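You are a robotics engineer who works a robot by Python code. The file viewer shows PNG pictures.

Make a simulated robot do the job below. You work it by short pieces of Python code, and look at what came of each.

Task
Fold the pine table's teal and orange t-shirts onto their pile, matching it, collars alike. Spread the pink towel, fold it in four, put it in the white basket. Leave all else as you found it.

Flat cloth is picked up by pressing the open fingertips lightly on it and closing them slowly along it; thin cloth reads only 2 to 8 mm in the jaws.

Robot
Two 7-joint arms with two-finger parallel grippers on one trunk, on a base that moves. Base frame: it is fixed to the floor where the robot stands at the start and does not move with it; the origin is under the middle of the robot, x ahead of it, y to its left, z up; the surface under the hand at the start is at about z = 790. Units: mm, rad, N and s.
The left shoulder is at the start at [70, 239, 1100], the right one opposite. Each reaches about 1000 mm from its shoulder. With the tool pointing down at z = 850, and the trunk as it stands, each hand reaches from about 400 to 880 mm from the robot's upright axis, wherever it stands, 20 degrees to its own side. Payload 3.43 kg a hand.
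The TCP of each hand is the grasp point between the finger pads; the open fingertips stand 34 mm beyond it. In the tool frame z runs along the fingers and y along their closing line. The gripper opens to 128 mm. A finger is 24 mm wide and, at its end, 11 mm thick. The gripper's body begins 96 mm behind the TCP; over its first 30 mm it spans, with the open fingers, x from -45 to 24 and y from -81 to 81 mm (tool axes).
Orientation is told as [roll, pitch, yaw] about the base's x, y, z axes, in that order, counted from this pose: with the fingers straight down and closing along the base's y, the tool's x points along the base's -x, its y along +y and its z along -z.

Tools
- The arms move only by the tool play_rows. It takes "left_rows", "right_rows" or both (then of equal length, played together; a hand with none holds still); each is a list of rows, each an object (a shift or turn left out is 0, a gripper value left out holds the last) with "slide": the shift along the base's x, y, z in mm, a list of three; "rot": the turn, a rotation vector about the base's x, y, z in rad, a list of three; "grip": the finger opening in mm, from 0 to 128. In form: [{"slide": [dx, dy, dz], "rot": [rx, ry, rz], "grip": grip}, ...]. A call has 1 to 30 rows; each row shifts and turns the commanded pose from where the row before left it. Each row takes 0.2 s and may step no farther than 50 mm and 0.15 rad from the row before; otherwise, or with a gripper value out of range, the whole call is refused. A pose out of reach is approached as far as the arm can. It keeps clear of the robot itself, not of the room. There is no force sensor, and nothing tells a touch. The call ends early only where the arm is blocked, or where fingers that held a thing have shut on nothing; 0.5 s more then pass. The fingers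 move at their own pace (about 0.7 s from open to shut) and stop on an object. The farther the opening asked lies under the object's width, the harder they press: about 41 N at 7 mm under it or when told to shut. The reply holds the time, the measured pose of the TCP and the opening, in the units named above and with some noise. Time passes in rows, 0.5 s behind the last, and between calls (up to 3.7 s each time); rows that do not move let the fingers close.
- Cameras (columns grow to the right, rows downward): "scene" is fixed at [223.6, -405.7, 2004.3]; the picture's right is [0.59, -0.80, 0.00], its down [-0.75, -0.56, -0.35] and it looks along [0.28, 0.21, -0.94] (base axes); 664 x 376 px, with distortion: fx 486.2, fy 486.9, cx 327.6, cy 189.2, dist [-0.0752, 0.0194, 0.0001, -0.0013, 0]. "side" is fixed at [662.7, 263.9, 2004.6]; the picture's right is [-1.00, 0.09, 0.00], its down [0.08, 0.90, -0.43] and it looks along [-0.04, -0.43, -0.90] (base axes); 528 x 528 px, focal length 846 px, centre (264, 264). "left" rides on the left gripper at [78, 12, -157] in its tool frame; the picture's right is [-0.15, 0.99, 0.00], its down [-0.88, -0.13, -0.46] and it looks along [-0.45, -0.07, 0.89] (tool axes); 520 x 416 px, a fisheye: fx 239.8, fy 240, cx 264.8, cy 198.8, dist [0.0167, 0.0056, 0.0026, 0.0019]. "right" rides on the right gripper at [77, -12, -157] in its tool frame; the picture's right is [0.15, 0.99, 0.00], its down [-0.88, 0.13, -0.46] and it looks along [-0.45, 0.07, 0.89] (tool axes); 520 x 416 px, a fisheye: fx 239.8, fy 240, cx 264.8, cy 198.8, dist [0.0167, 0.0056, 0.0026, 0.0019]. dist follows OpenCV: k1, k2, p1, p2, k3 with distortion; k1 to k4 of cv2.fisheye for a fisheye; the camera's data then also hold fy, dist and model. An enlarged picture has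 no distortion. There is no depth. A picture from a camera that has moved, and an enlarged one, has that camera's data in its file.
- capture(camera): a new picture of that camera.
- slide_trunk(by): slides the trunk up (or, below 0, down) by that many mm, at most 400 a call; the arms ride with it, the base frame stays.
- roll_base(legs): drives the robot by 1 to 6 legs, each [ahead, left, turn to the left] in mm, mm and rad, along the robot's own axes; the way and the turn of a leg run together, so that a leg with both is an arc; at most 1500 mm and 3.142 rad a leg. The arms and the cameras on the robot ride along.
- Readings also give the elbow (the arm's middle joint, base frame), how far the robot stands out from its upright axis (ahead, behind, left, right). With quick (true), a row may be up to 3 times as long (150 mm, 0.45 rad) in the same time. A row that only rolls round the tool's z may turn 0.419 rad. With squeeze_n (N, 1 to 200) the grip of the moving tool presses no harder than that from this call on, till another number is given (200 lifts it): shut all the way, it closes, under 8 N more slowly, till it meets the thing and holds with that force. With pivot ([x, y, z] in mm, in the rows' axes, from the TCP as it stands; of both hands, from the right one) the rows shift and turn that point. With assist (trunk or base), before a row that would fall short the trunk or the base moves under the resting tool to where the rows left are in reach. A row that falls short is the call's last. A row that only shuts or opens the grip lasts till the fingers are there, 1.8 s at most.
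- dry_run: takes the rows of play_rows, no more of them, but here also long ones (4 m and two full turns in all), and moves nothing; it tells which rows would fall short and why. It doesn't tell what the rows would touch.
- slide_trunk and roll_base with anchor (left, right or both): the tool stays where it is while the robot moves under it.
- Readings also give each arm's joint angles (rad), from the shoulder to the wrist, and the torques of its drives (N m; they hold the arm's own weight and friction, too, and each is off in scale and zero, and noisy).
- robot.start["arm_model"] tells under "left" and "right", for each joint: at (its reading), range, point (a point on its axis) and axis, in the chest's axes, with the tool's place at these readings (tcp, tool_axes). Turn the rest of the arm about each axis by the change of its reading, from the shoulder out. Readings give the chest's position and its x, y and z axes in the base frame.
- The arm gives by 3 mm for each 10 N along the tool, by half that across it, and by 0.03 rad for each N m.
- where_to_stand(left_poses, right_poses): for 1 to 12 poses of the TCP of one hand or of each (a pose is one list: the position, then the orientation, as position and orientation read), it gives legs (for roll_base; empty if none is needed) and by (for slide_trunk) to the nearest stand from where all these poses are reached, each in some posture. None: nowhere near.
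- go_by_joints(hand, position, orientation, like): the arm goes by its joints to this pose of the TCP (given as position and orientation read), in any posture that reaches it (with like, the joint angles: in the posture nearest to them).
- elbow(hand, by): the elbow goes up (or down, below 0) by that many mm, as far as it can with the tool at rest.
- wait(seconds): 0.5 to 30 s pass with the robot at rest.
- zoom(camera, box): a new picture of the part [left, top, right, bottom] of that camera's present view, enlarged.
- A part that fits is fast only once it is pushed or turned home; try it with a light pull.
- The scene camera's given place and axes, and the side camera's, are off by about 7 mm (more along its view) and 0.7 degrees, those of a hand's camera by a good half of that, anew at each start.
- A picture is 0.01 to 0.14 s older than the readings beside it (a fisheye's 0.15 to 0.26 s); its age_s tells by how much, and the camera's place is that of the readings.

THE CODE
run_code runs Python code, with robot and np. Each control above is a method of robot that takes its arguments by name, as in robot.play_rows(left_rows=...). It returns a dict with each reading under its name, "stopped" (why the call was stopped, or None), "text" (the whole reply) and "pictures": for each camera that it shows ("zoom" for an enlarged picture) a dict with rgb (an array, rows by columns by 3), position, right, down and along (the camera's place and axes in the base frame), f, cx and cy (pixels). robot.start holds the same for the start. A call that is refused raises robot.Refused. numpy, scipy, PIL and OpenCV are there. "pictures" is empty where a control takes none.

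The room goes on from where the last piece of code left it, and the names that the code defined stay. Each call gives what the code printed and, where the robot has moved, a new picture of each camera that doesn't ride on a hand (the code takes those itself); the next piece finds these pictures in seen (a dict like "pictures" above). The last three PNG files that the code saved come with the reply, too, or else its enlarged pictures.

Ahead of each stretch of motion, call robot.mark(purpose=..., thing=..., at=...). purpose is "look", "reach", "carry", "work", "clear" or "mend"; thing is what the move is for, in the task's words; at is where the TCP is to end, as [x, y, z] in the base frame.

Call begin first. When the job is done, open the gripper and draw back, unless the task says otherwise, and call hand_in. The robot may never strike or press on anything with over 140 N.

Request:
begin()

```text
The code runs in /workdir/runs/start0.
t: 0.0
left_position: [735.4, 131.7, 1001.2]
left_orientation: [0.002, 0.002, 0.002]
left_grip_width: 128.2
left_joint angles: [1.792, 0.333, -1.597, 1.124, 1.738, -1.702, 0.799]
left_joint torques: [28.31, 0.78, 8.5, -2.83, -0.6, 0.69, 0.29]
left_elbow: [475.0, 349.0, 1190.0]
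right_position: [401.7, -334.6, 1046.8]
right_orientation: [0.0, 0.0, 0.0]
right_grip_width: 128.2
right_joint angles: [2.269, 1.161, -1.794, 2.281, -1.091, 1.71, -2.018]
right_joint torques: [12.04, -11.25, 6.44, -4.82, 0.03, -0.02, -0.03]
right_elbow: [228.0, -620.0, 1223.0]
trunk travel left (down, up): [-580.0, 360.0]
robot x, y, heading: [0.9, 3.0, 0.006]
stands out: [790.0, 300.0, 420.0, 700.0]
chest position: [4.4, -1.2, 1099.4]
chest axes: [[1.0, 0.0, -0.004], [0.0, 1.0, 0.0011], [0.004, -0.0011, 1.0]]
at 0 s; pictures: scene, side
```

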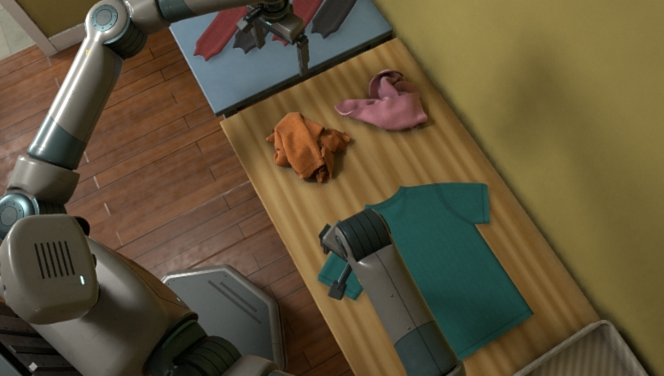

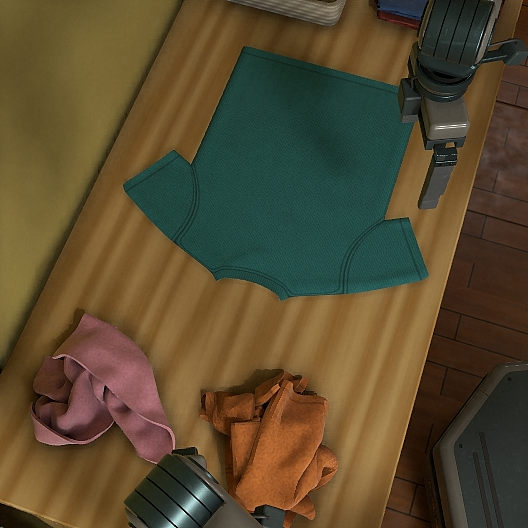

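```python
from PIL import Image
import cv2
print(robot.start.keys())
print(robot.start['arm_model'])
def save(p,name,s=1):
    im=Image.fromarray(p['rgb'])
    if s!=1: im=im.resize((int(im.width*s),int(im.height*s)),Image.LANCZOS)
    im.save(name)
L=robot.capture(camera='left')['pictures']['left']
R=robot.capture(camera='right')['pictures']['right']
save(L,'l.png',2);save(R,'r.png',2)
print({k:v for k,v in R.items() if k!='rgb'})
for c in ['scene','side']:
    print({k:v for k,v in robot.start['pictures'][c].items() if k!='rgb'})
```

```text
dict_keys(['stopped', 'text', 't', 'left_position', 'left_orientation', 'left_grip_width', 'left_joint angles', 'left_joint torques', 'left_elbow', 'right_position', 'right_orientation', 'right_grip_width', 'right_joint angles', 'right_joint torques', 'right_elbow', 'trunk travel left (down, up)', 'robot x, y, heading', 'stands out', 'chest position', 'chest axes', 'pictures', 'arm_model'])
{'left': {'at': [1.7928, 0.33353, -1.5968, 1.12382, 1.73817, -1.7017, 0.79971], 'range': [[-1.15192, 2.96706], [-0.40143, 2.56563], [-2.56563, 2.56563], [0.03491, 2.51327], [-2.86234, 2.86234], [-2.00713, 2.00713], [-3.00197, 3.00197]], 'point': [[65.6, 164.5, 0.4], [65.6, 240.7, 0.4], [183.9, 282.8, 27.5], [470.7, 350.2, 92.5], [567.6, 296.6, 112.6], [725.8, 134.1, 143.7], [726.1, 134.1, 88.7]], 'axis': [[0.0, -1.0, 0.0011], [-0.2241, 0.0011, 0.9746], [-0.9209, -0.3275, -0.2114], [0.2157, 0.0235, -0.9762], [-0.6909, 0.7101, -0.1356], [-0.7163, -0.6977, -0.0044], [-0.0067, 0.0005, 1.0]], 'slides': [False, False, False, False, False, False, False], 'tcp': [727.4, 134.0, -92.3], 'tool_axes': [[-1.0, -0.0012, -0.0067], [-0.0012, 1.0, -0.0005], [0.0067, -0.0005, -1.0]]}, 'right': {'at': [2.26963, 1.16082, -1.79385, 2.28184, -1.09153, 1.71042, -2.01725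], 'range': [[-1.15192, 2.96706], [-0.40143, 2.56563], [-2.56563, 2.56563], [0.03491, 2.51327], [-2.86234, 2.86234], [-2.00713, 2.00713], [-3.00197, 3.00197]], 'point': [[65.6, -162.1, 0.8], [65.6, -238.2, 0.9], [104.7, -356.0, 34.1], [222.8, -618.3, 125.1], [293.9, -536.4, 155.3], [391.6, -332.0, 187.6], [392.0, -332.0, 132.6]], 'axis': [[0.0, -1.0, 0.0011], [0.6463, -0.0009, -0.763], [0.3042, -0.9168, 0.2587], [-0.4756, 0.0891, 0.8752], [0.4268, 0.8933, 0.1409], [-0.9018, 0.432, -0.0071], [0.0072, -0.0014, -1.0]], 'slides': [False, False, False, False, False, False, False], 'tcp': [393.3, -332.3, -48.4], 'tool_axes': [[-1.0, 0.0002, -0.0072], [0.0002, 1.0, -0.0014], [0.0072, -0.0014, -1.0]]}}
{'position': array([ 325. , -346.1, 1204.4]), 'right': array([-0.1448,  0.9895,  0.001 ]), 'down': array([0.8815, 0.1286, 0.4542]), 'along': array([ 0.4494,  0.0666, -0.8908]), 'f': 239.8, 'cx': 264.8, 'cy': 198.8, 'fy': 240.0, 'dist': array([0.0167, 0.0056, 0.0026, 0.0019]), 'model': 'fisheye', 'age_s': 0.242}
{'position': array([ 223.6, -405.7, 2004.3]), 'right': array([ 0.5945, -0.8041,  0.    ]), 'down': array([-0.7544, -0.5577, -0.3463]), 'along': array([ 0.2785,  0.2059, -0.9381]), 'f': 486.2, 'cx': 327.6, 'cy': 189.2, 'fy': 486.9, 'dist': array([-0.0752,  0.0194,  0.0001, -0.0013,  0.    ]), 'model': 'radial', 'age_s': 0.042}
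{'position': array([ 662.7,  263.9, 2004.6]), 'right': array([-0.9958,  0.0918,  0.    ]), 'down': array([ 0.0829,  0.9001, -0.4277]), 'along': array([-0.0392, -0.4259, -0.9039]), 'f': 846.3, 'cx': 264.0, 'cy': 264.0, 'age_s': 0.021}
at 0 s; pictures: l.png, r.png
```

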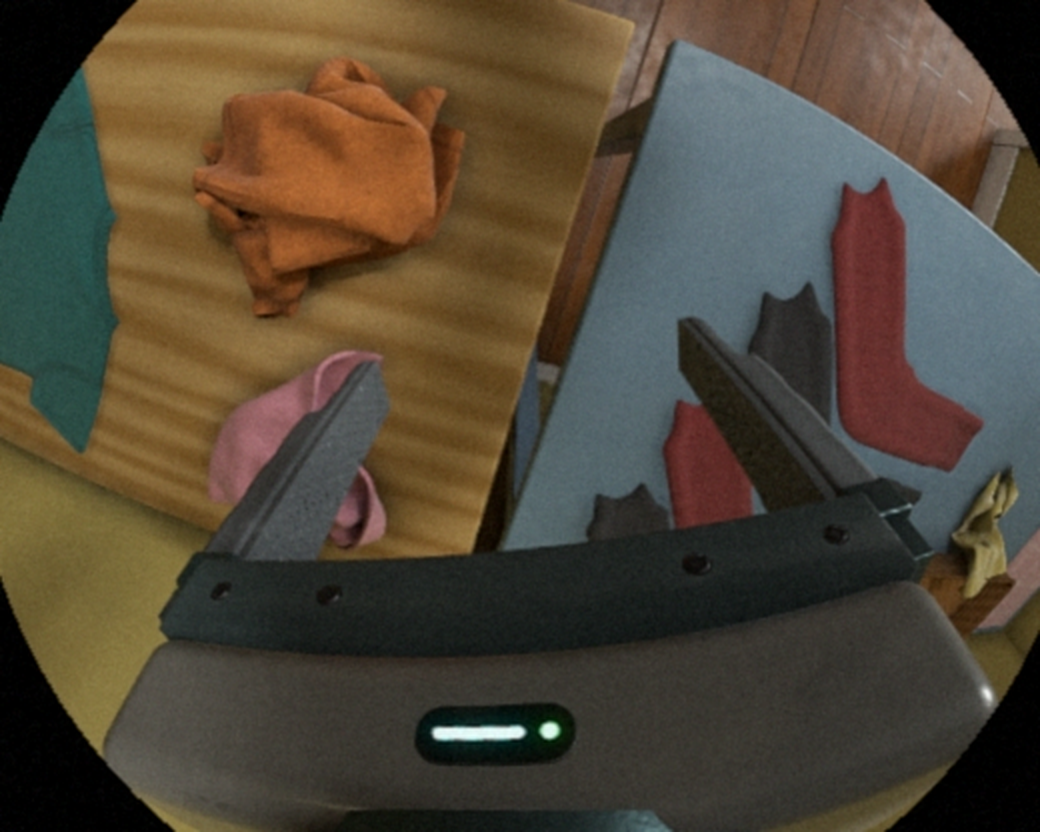

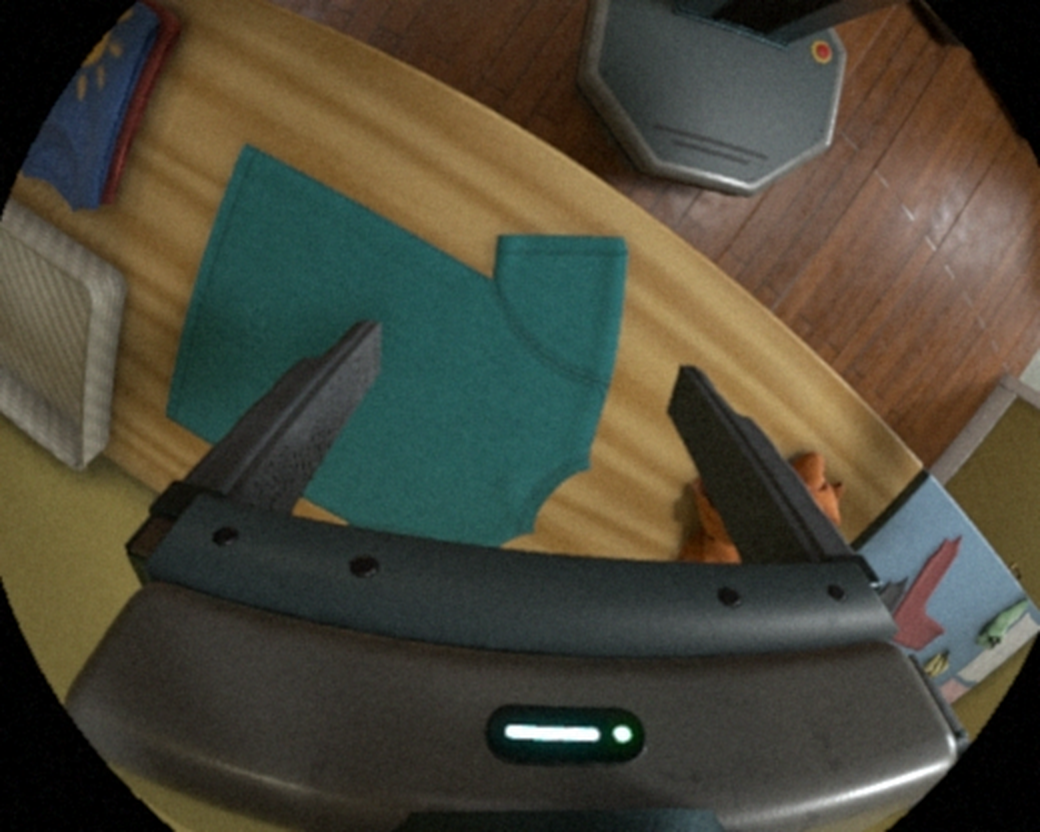

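```python
from PIL import ImageDraw
def proj(p,X):
    X=np.asarray(X,float); sh=X.shape[:-1]; X=X.reshape(-1,3)-np.asarray(p['position'])
    x=X@np.asarray(p['right']);y=X@np.asarray(p['down']);z=X@np.asarray(p['along'])
    fx=p['f'];fy=p.get('fy',fx);m=p.get('model')
    if m=='fisheye':
        r=np.hypot(x,y);th=np.arctan2(r,z);k=p['dist']
        td=th*(1+k[0]*th**2+k[1]*th**4+k[2]*th**6+k[3]*th**8)
        u=fx*td*x/np.maximum(r,1e-9)+p['cx'];v=fy*td*y/np.maximum(r,1e-9)+p['cy']
        bad=th>1.4
    else:
        a=x/z;b=y/z;bad=z<=1
        if m=='radial':
            k1,k2,p1,p2,k3=p['dist'];r2=a*a+b*b;g=1+k1*r2+k2*r2**2+k3*r2**3
            a,b=a*g+2*p1*a*b+p2*(r2+2*a*a),b*g+p1*(r2+2*b*b)+2*p2*a*b
        u=fx*a+p['cx'];v=fy*b+p['cy']
    u=np.where(bad,-999,u);v=np.where(bad,-999,v)
    return np.stack([u,v],-1).reshape(sh+(2,))
def ray(p,u,v):
    fx=p['f'];fy=p.get('fy',fx);m=p.get('model')
    K=np.array([[fx,0,p['cx']],[0,fy,p['cy']],[0,0,1.]])
    pt=np.array([[[u,v]]],float)
    if m=='fisheye': a,b=cv2.fisheye.undistortPoints(pt,K,np.array(p['dist'],float))[0,0]
    elif m=='radial': a,b=cv2.undistortPoints(pt,K,np.array(p['dist'],float))[0,0]
    else: a,b=(u-p['cx'])/fx,(v-p['cy'])/fy
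    d=a*np.asarray(p['right'])+b*np.asarray(p['down'])+np.asarray(p['along'])
    return d/np.linalg.norm(d)
def onz(p,u,v,z=790):
    d=ray(p,u,v);o=np.asarray(p['position']);return o+d*(z-o[2])/d[2]
def tri(obs):
    A=np.zeros((3,3));b=np.zeros(3)
    for p,u,v in obs:
        d=ray(p,u,v);M=np.eye(3)-np.outer(d,d);A+=M;b+=M@np.asarray(p['position'])
    X=np.linalg.solve(A,b)
    return X,[np.round(proj(p,X)-[u,v],1) for p,u,v in obs]
def ortho(p,xr=(0,1100),yr=(-1200,400),z=790,s=0.8,grid=100,name=None,marks=()):
    # up = +x, left = +y
    H=int((xr[1]-xr[0])*s);W=int((yr[1]-yr[0])*s)
    xs=xr[1]-(np.arange(H)+.5)/s;ys=yr[1]-(np.arange(W)+.5)/s
    X=np.stack(np.broadcast_arrays(xs[:,None],ys[None,:],np.full((1,1),z)),-1)
    uv=proj(p,X).astype(np.float32)
    im=cv2.remap(np.ascontiguousarray(p['rgb']),uv[...,0],uv[...,1],cv2.INTER_CUBIC)
    if name:
        I=Image.fromarray(im);D=ImageDraw.Draw(I,'RGBA')
        if grid:
            for x in range(int(np.ceil(xr[0]/grid))*grid,int(xr[1])+1,grid):
                D.line([(0,(xr[1]-x)*s),(W,(xr[1]-x)*s)],fill=(255,255,255,60));D.text((2,(xr[1]-x)*s),str(x),fill=(255,255,0))
            for y in range(int(np.ceil(yr[0]/grid))*grid,int(yr[1])+1,grid):
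                D.line([((yr[1]-y)*s,0),((yr[1]-y)*s,H)],fill=(255,255,255,60));D.text(((yr[1]-y)*s+2,2),str(y),fill=(255,255,0))
        for m in marks:
            a,b=(yr[1]-m[1])*s,(xr[1]-m[0])*s
            D.ellipse([a-3,b-3,a+3,b+3],outline=(255,0,0))
        I.save(name)
    return im
S0=robot.start['pictures']
ortho(S0['side'],name='a.png');ortho(S0['scene'],name='b.png');ortho(R,name='c.png')
```

```text
at 0 s; pictures: a.png, b.png, c.png
```

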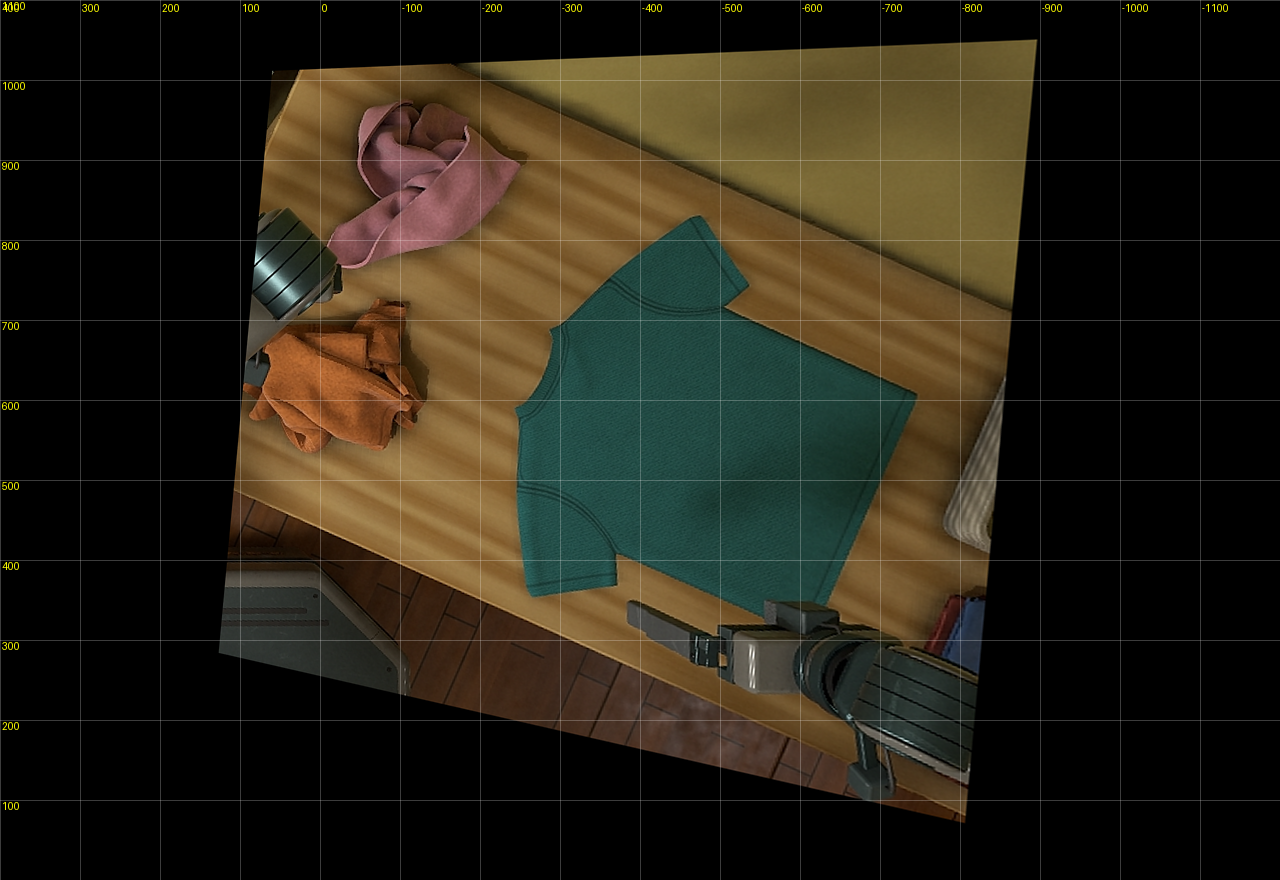

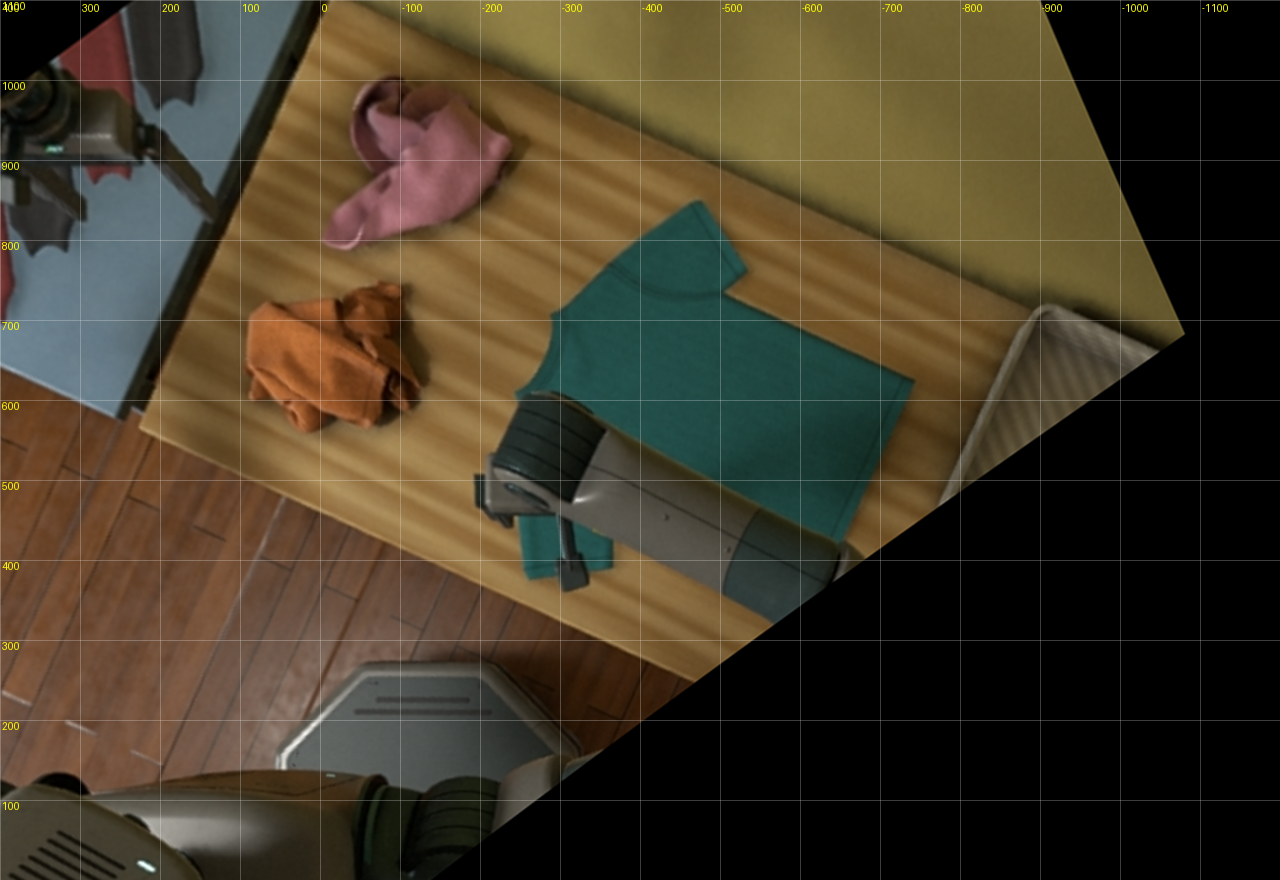

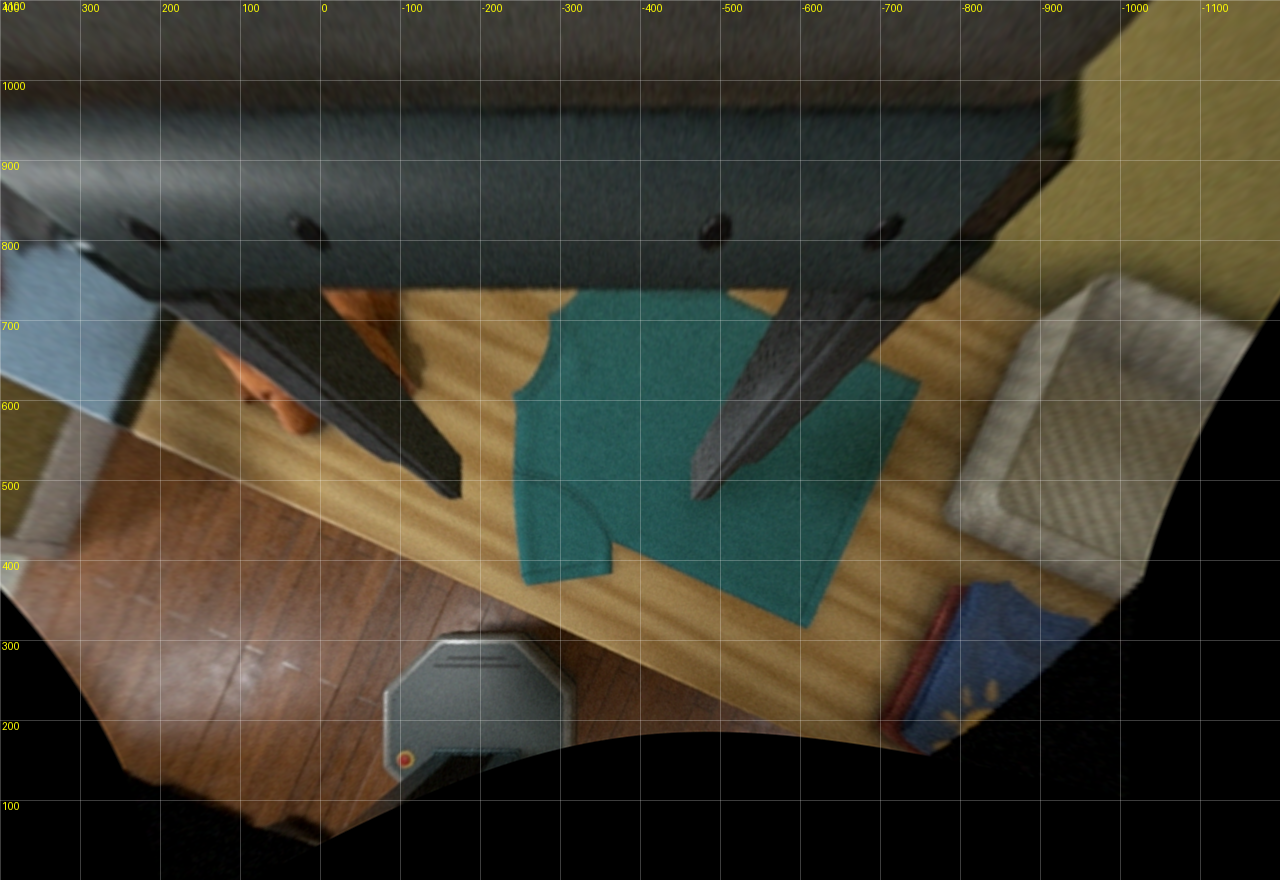

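```python
def zm(cam,box,name=None):
    p=robot.zoom(camera=cam,box=box)['pictures']['zoom']
    if name: save(p,name)
    return p
z1=zm('right',[0,0,140,130],'a.png')
z2=zm('side',[180,220,330,340],'b.png')
z3=zm('side',[330,0,450,90],'c.png')
print(z1['rgb'].shape,{k:v for k,v in z1.items() if k!='rgb'})
```

```text
(520, 520, 3) {'position': array([ 325. , -346.1, 1204.4]), 'right': array([-0.1448,  0.9895,  0.001 ]), 'down': array([0.8815, 0.1286, 0.4542]), 'along': array([ 0.4494,  0.0666, -0.8908]), 'f': 285.5, 'cx': 612.1, 'cy': 612.1, 'age_s': 0.242}
at 0 s; pictures: a.png, b.png, c.png
```

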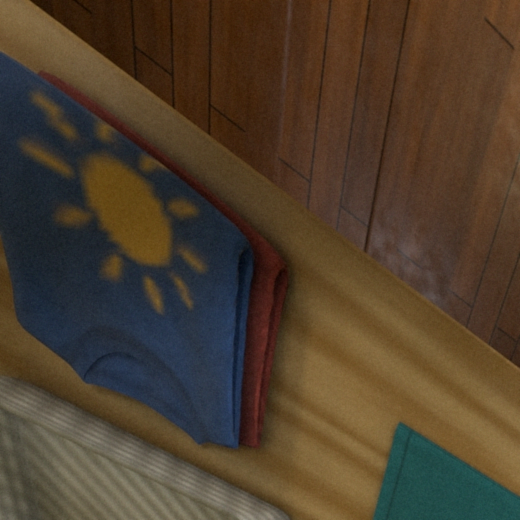

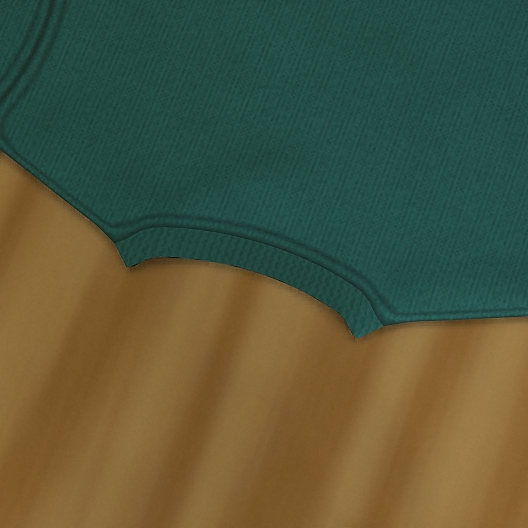

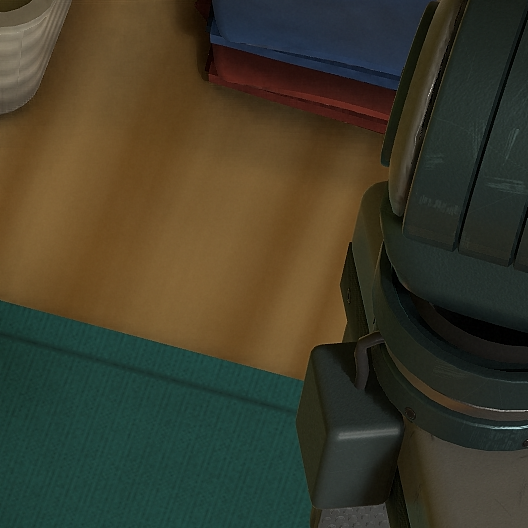

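```python
# table edge fit
for nm,p,pts in [('side',S0['side'],[(384,527),(499,22)]),('scene',S0['scene'],[(221,122),(355,375)]),('sceneback',S0['scene'],[(397,38),(600,318)]),('R',R,[(460,235),(140,3)])]:
    A=[onz(p,*q) for q in pts];d=A[1]-A[0];print(nm,np.round(A),np.degrees(np.arctan2(d[1],d[0])))
TH=np.radians(-24.3)
U=np.array([np.cos(TH),np.sin(TH),0]);V=np.array([-np.sin(TH),np.cos(TH),0]);Z=np.array([0,0,1.])
def W(u,v,z): return u*U+v*V+z*Z
def T(X): X=np.asarray(X);return np.array([X@U,X@V,X[2]])
def orth(p,ur=(350,1050),vr=(-1000,500),z=790,s=0.85,grid=100,name=None,marks=(),gain=1.0):
    H=int((ur[1]-ur[0])*s);Wd=int((vr[1]-vr[0])*s)
    us=ur[1]-(np.arange(H)+.5)/s;vs=vr[1]-(np.arange(Wd)+.5)/s
    X=us[:,None,None]*U+vs[None,:,None]*V+z*Z
    uv=proj(p,X).astype(np.float32)
    im=cv2.remap(np.ascontiguousarray(p['rgb']),uv[...,0],uv[...,1],cv2.INTER_CUBIC)
    if name:
        I=Image.fromarray(np.clip(im*gain,0,255).astype(np.uint8));D=ImageDraw.Draw(I,'RGBA')
        if grid:
            for x in range(int(np.ceil(ur[0]/grid))*grid,int(ur[1])+1,grid):
                D.line([(0,(ur[1]-x)*s),(Wd,(ur[1]-x)*s)],fill=(255,255,255,50));D.text((2,(ur[1]-x)*s),str(x),fill=(255,255,0))
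            for y in range(int(np.ceil(vr[0]/grid))*grid,int(vr[1])+1,grid):
                D.line([((vr[1]-y)*s,0),((vr[1]-y)*s,H)],fill=(255,255,255,50));D.text(((vr[1]-y)*s+2,2),str(y),fill=(255,255,0))
        for m in marks:
            a,b=(vr[1]-m[1])*s,(ur[1]-m[0])*s
            D.ellipse([a-3,b-3,a+3,b+3],outline=(255,0,0))
        I.save(name)
    return im
z4=zm('right',[0,0,200,260])
print({k:v for k,v in z4.items() if k!='rgb'})
orth(z1,ur=(350,800),vr=(-1000,-400),z=820,s=2,grid=50,name='a.png',gain=1.4)
orth(z4,ur=(350,1100),vr=(-1100,-300),z=790,s=1.2,grid=50,name='b.png',gain=1.4)
orth(S0['side'],name='c.png',gain=1.3)
```

```text
side [[ 482.  108.  790.]
 [ 135. -758.  790.]] -111.79109120464393
scene [[ 568.  222.  790.]
 [ 248. -468.  790.]] -114.85238022125684
sceneback [[1103.  -18.  790.]
 [ 713. -888.  790.]] -114.11760047337648
R [[ 567.  236.  790.]
 [ 187. -586.  790.]] -114.8467079261358
{'position': array([ 325. , -346.1, 1204.4]), 'right': array([-0.1448,  0.9895,  0.001 ]), 'down': array([0.8815, 0.1286, 0.4542]), 'along': array([ 0.4494,  0.0666, -0.8908]), 'f': 201.6, 'cx': 432.1, 'cy': 432.1, 'age_s': 0.242}
at 0 s; pictures: a.png, b.png, c.png
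```

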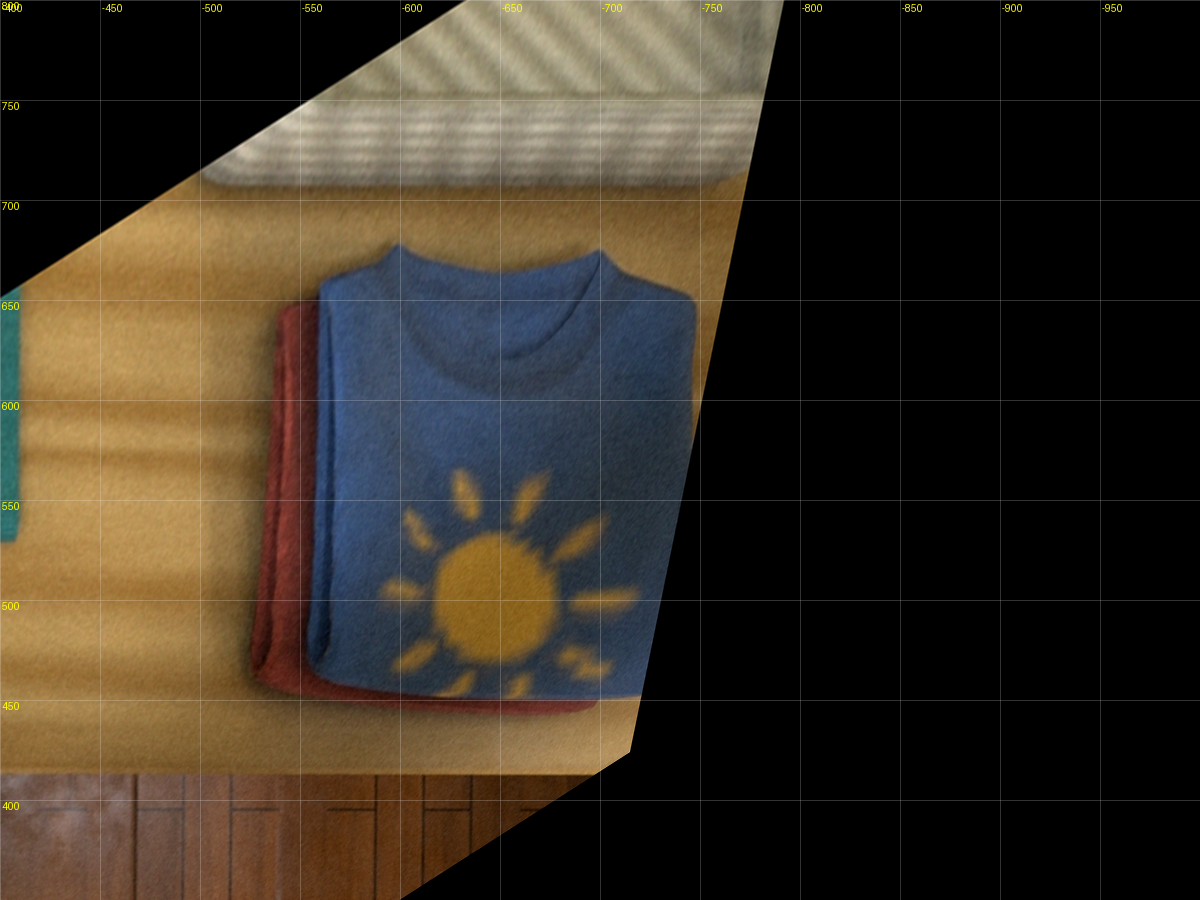

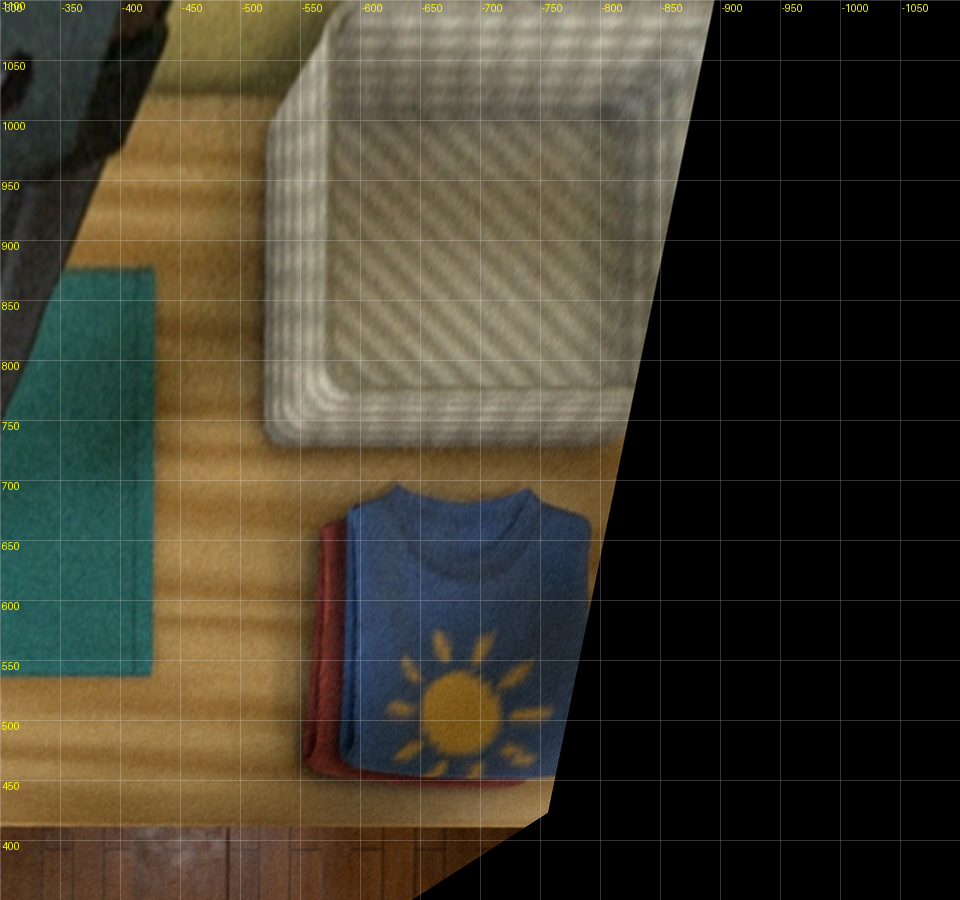

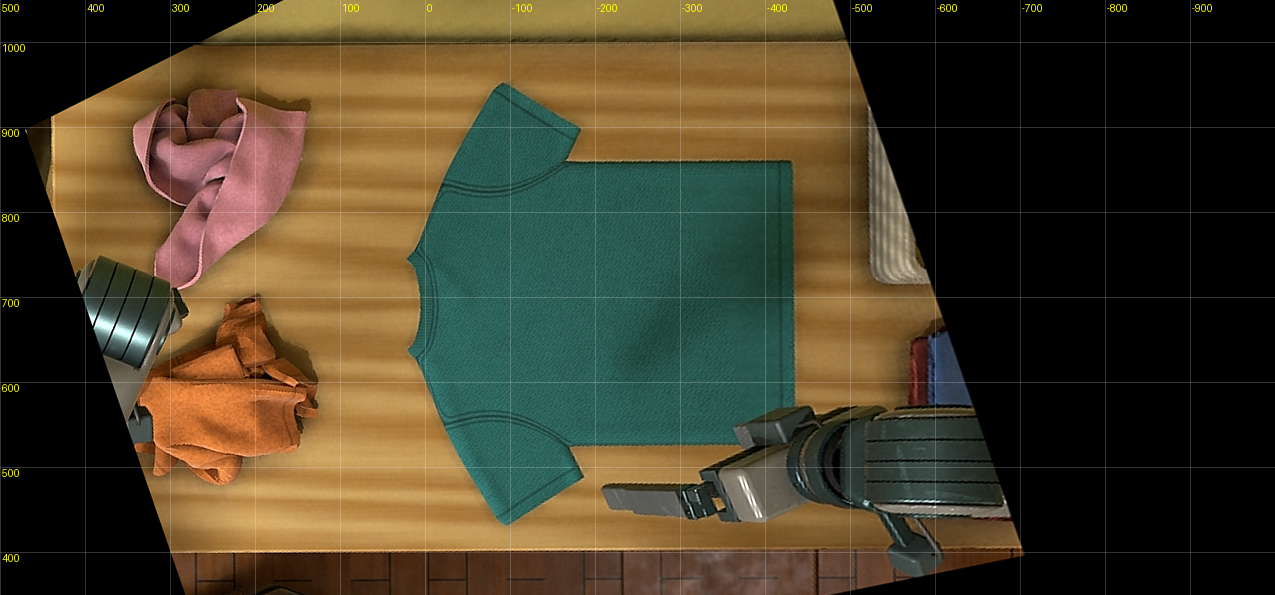

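```python
from scipy.spatial.transform import Rotation as Rot
R0=np.diag([-1.,1,-1])
def toolR(o): return Rot.from_euler('xyz',o).as_matrix()@R0
def fingerpts(st,h):
    p=np.array(st[h+'_position']);Rm=toolR(st[h+'_orientation']);g=st[h+'_grip_width']/2
    return [p+Rm@np.array([x,sy*(g+t),34]) for sy in(-1,1) for t in (0,11) for x in (-12,12)]
def overlay(p,pts,name,s=2,gain=1.3):
    im=Image.fromarray(np.clip(p['rgb']*gain,0,255).astype(np.uint8));im=im.resize((im.width*s,im.height*s),Image.LANCZOS);D=ImageDraw.Draw(im)
    for q in pts:
        a,b=(proj(p,q)+.5)*s;D.ellipse([a-2,b-2,a+2,b+2],outline=(255,0,0))
    im.save(name)
st0=robot.start
za=zm('side',[390,130,490,230]);overlay(za,fingerpts(st0,'right'),'a.png')
zb=zm('scene',[225,0,325,100]);overlay(zb,fingerpts(st0,'left'),'b.png')
zc=zm('right',[140,110,400,370]);overlay(zc,fingerpts(st0,'right'),'c.png')
for z in (za,zb,zc): print(z['rgb'].shape,z['f'],z['cx'],z['cy'])
```

```text
(528, 528, 3) 4468.7 -665.3 707.5
(377, 664, 3) 1791.3 528.0 705.6
(520, 520, 3) 354.8 246.8 164.0
at 0 s; pictures: a.png, b.png, c.png
```

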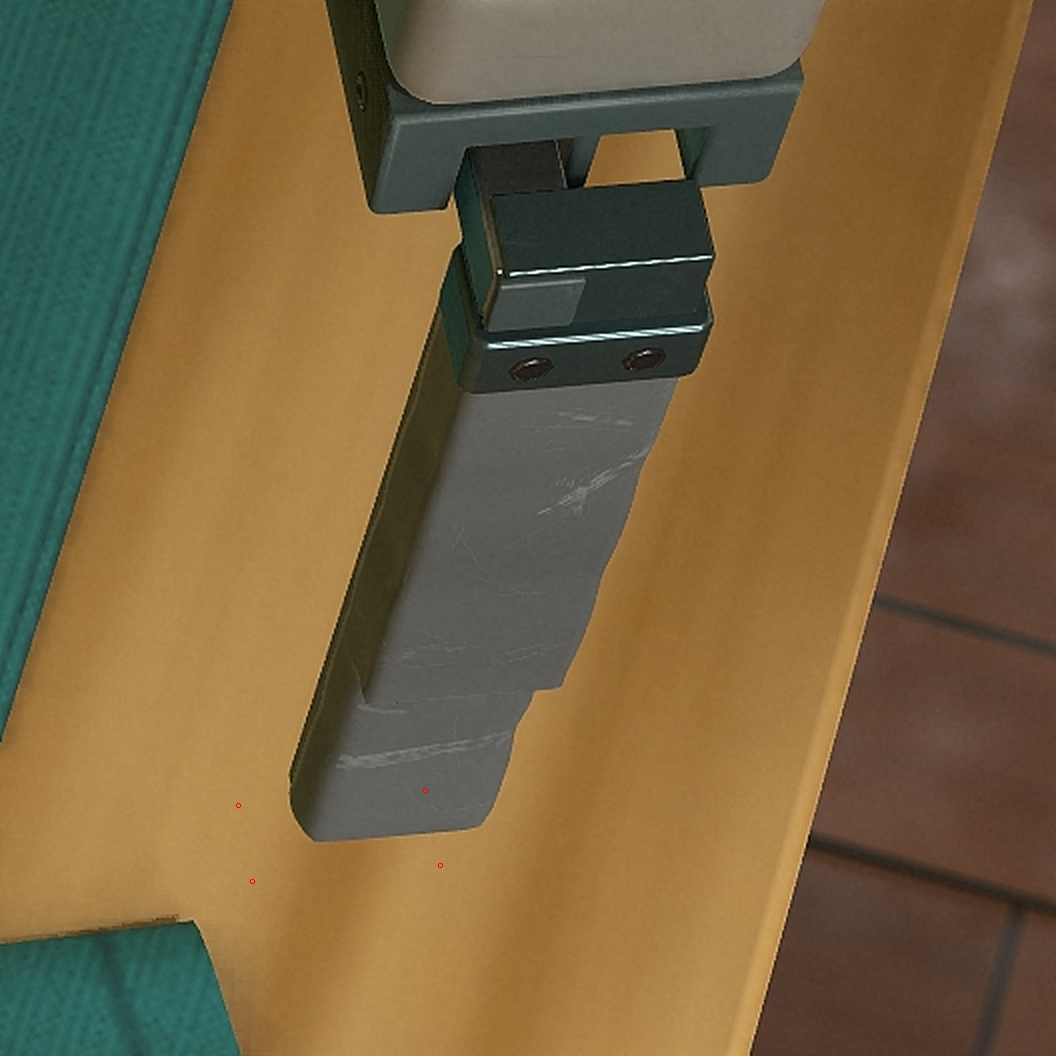

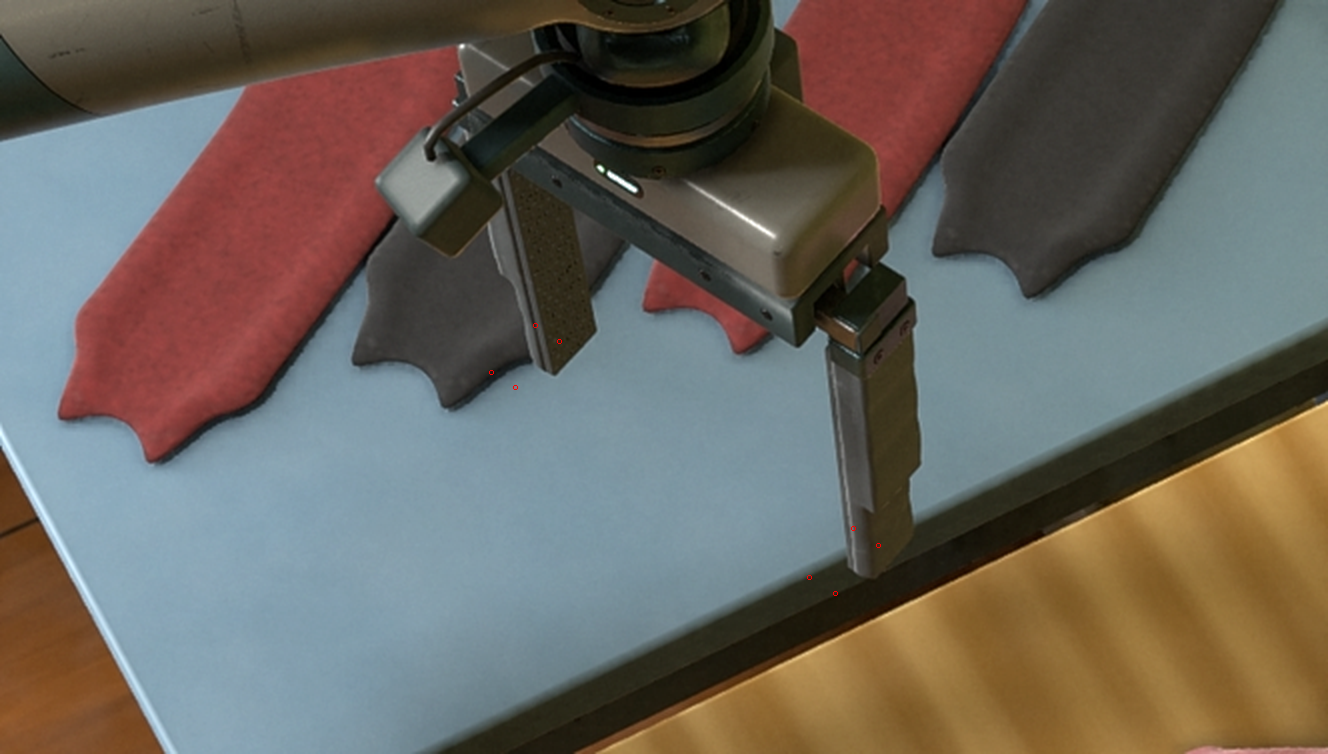

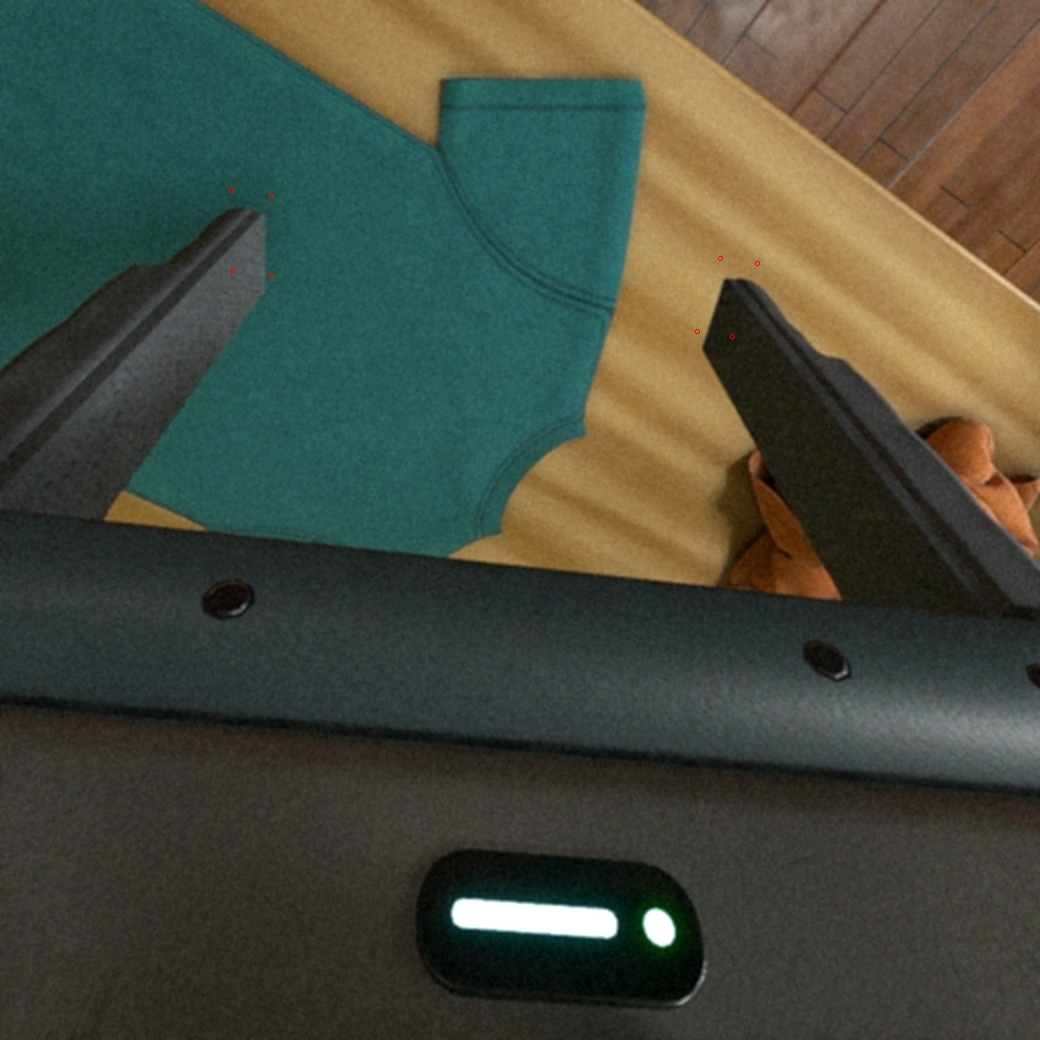

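```python
zd=zm('left',[130,110,390,370]);overlay(zd,fingerpts(st0,'left'),'c.png')
def zoom_at(cam,base,X,half):
    u,v=proj(base,X);h,w=base['rgb'].shape[:2]
    box=[int(max(0,u-half)),int(max(0,v-half)),int(min(w,u+half)),int(min(h,v+half))]
    if box[2]-box[0]<12 or box[3]-box[1]<12: return None
    return zm(cam,box)
corners=dict(colF=(745,21),colN=(637,21),slF1=(951,-90),slF2=(897,-182),apF=(860,-165),hemF=(860,-431),slN1=(433,-95),slN2=(488,-185),apN=(526,-170),hemN=(526,-434),tabN=(405,440))
base={'side':S0['side'],'scene':S0['scene'],'right':R,'left':L}
tiles={};rows=[]
for cam in base:
    row=[]
    for n,(u,v) in corners.items():
        z=zoom_at(cam,base[cam],W(u+8,v,790),45)
        if z is None: row.append(np.zeros((140,140,3),np.uint8));continue
        im=orth(z,ur=(u-27,u+43),vr=(v-35,v+35),s=2);tiles[cam,n]=(z,im);row.append(im)
    rows.append(np.hstack(row))
Image.fromarray(np.clip(np.vstack(rows)*1.4,0,255).astype(np.uint8)).save('a.png')
```

```text
at 0 s; pictures: c.png, a.png
```

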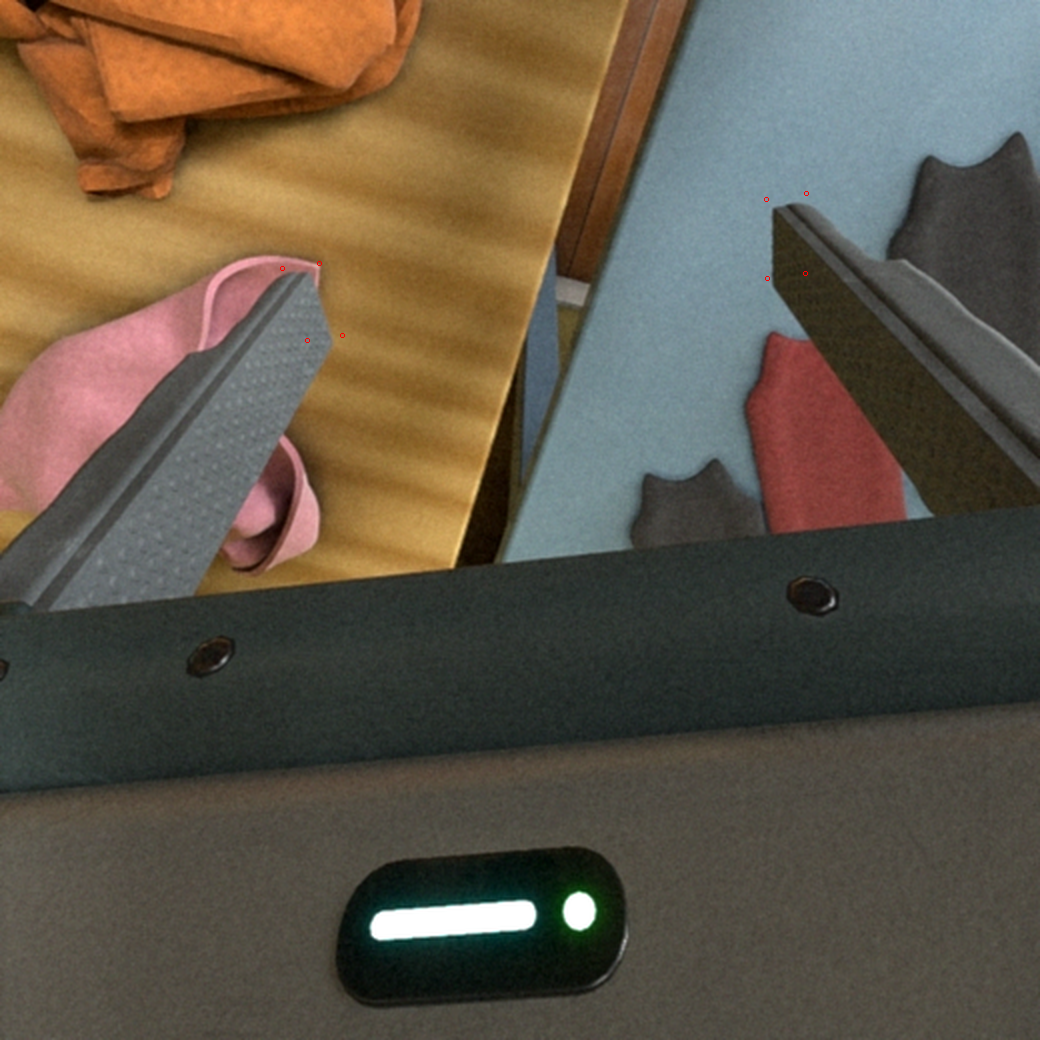

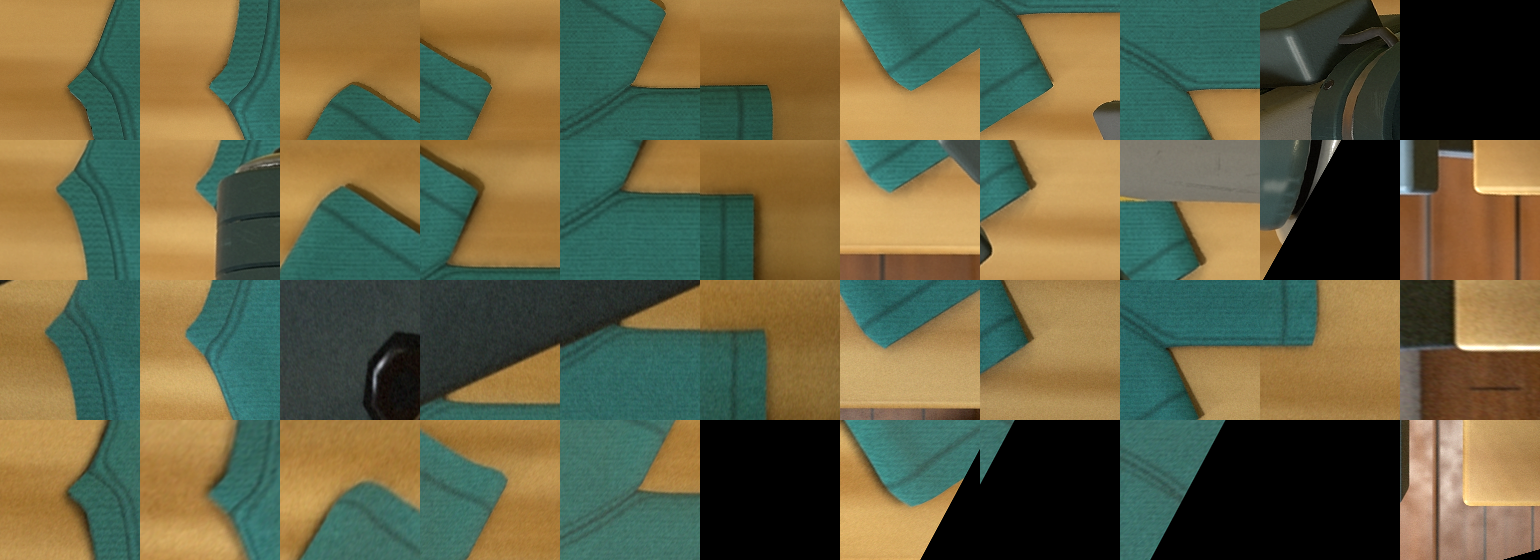

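```python
from scipy.optimize import least_squares
picks={'side':dict(colF=(68,88),colN=(209,87),slF1=(355,82),slF2=(492,82),apF=(632,86),hemF=(770,86),slN1=(911,90),slN2=(1053,86),apN=(1191,90)),
'scene':dict(colF=(56,189),colN=(195,188),slF1=(345,185),slF2=(478,187),apF=(621,191),hemF=(753,195),slN1=(891,192),slN2=(1031,188),tabN=(1474,194)),
'right':dict(colF=(46,331),colN=(186,333),apF=(620,324),hemF=(767,330),slN1=(886,347),slN2=(1030,340),apN=(1167,347),hemN=(1315,345),tabN=(1455,350)),
'left':dict(colF=(68,494),colN=(209,495),slF1=(364,481),slF2=(508,478),apF=(637,491),slN1=(911,506),tabN=(1463,506))}
names=list(corners);cams=list(base)
OBS=[]  # (cam, pic, uv, point name or fixed X, sigma mm)
for c in picks:
    for n,(a,b) in picks[c].items():
        u,v=corners[n];X=W(u+43-(b%140)/2,v+35-(a%140)/2,790);z=tiles[c,n][0]
        OBS.append((c,z,proj(z,X),n,1.0))
def tp(st,h,q): return np.array(st[h+'_position'])+toolR(st[h+'_orientation'])@np.array(q,float)
h2=lambda a,b:np.array([a/2-.5,b/2-.5])
OBS+=[('side',za,h2(399,833),tp(st0,'right',(0,69,34)),1.5),('scene',zb,h2(574.5,353),tp(st0,'left',(0,64,34)),1.5),('scene',zb,h2(892,558),tp(st0,'left',(0,-69,34)),2),
('right',zc,h2(265,251.5),tp(st0,'right',(0,-64,34)),.7),('right',zc,h2(714,314),tp(st0,'right',(0,64,34)),.7),
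('left',zd,h2(322,309.5),tp(st0,'left',(0,-64,34)),.7),('left',zd,h2(773,246.5),tp(st0,'left',(0,64,34)),.7)]
def corr(p,c):
    M=np.stack([p['right'],p['down'],p['along']],1);q=dict(p)
    q['position']=np.asarray(p['position'])+M@c[:3];M2=M@Rot.from_rotvec(c[3:]).as_matrix()
    q['right'],q['down'],q['along']=M2.T;return q
def resid(x):
    C=x[:24].reshape(4,6);zt=x[24];P=x[25:].reshape(-1,2);r=[]
    for c,z,uv,n,s in OBS:
        X=W(*P[names.index(n)],zt+(0 if n=='tabN' else 3)) if isinstance(n,str) else n
        q=corr(z,C[cams.index(c)]);d=(X-q['position'])@q['along']
        r+=list((proj(q,X)-uv)*d/q['f']/s)
    for i,c in enumerate(cams):
        k=1 if i<2 else .55
        r+=list(C[i,:3]/(np.array([4,4,7])*k))+list(C[i,3:]/(0.008*k))
    r.append((zt-790)/10)
    return np.array(r)
x0=np.r_[np.zeros(24),790,np.array([corners[n] for n in names],float).ravel()]
sol=least_squares(resid,x0);x=sol.x
CAL={c:x[6*i:6*i+6] for i,c in enumerate(cams)}
np.set_printoptions(precision=3,suppress=True,linewidth=150)
print(CAL,x[24],np.sqrt(np.diag(np.linalg.inv(sol.jac.T@sol.jac)))[24]);print(dict(zip(names,np.round(x[25:].reshape(-1,2),1).tolist())));print(np.round(sol.fun,1))
```

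```text
{'side': array([-0.836, -2.766, -1.424, -0.005, -0.006,  0.004]), 'scene': array([-2.533,  0.734, -7.697, -0.003, -0.007, -0.004]), 'right': array([-1.046, -4.   ,  4.397,  0.005,  0.006, -0.004]), 'left': array([ 0.02 , -2.56 ,  5.363, -0.001,  0.002, -0.006])} 788.4940643181073 1.5695858403025493
{'colF': [751.1, 29.2], 'colN': [644.0, 28.8], 'slF1': [960.1, -85.8], 'slF2': [906.1, -176.0], 'apF': [867.0, -158.4], 'hemF': [866.1, -422.0], 'slN1': [438.5, -86.5], 'slN2': [496.0, -176.5], 'apN': [530.9, -160.5], 'hemN': [533.0, -422.5], 'tabN': [406.5, 441.3]}
[ 0.2  0.2 -0.  -0.1  0.2 -0.  -0.1 -0.4 -0.1  0.   0.1 -0.2  0.2  0.3 -0.8  0.5  0.2  1.1 -0.6  0.   0.1  0.2 -0.1  0.1  1.   0.9 -0.3 -0.9 -0.1
  0.2  0.4  0.   0.2  0.1  0.2 -0.5  0.1  0.2  0.5 -0.4  0.7  0.1  0.1  0.3 -0.3 -0.4 -0.  -0.8 -1.  -0.  -0.  -0.   0.   0.6 -0.8  0.9 -0.1  0.6
 -0.   0.4  1.7 -1.5 -1.7  0.7  0.4 -0.1 -0.3 -0.7  0.1 -2.5  0.5  0.7 -2.2 -1.2  0.5 -0.  -0.9 -0.2  1.1 -1.2 -0.5  0.5 -0.2 -0.7 -0.2 -0.6 -0.8
  0.5 -0.6  0.2 -1.1 -0.4 -0.8 -0.5 -0.5 -1.8  1.1  1.   1.5 -0.9  0.  -1.2  1.4 -0.1  0.4 -1.4 -0.2]
at 0 s; pictures: none, as the robot has not moved
```

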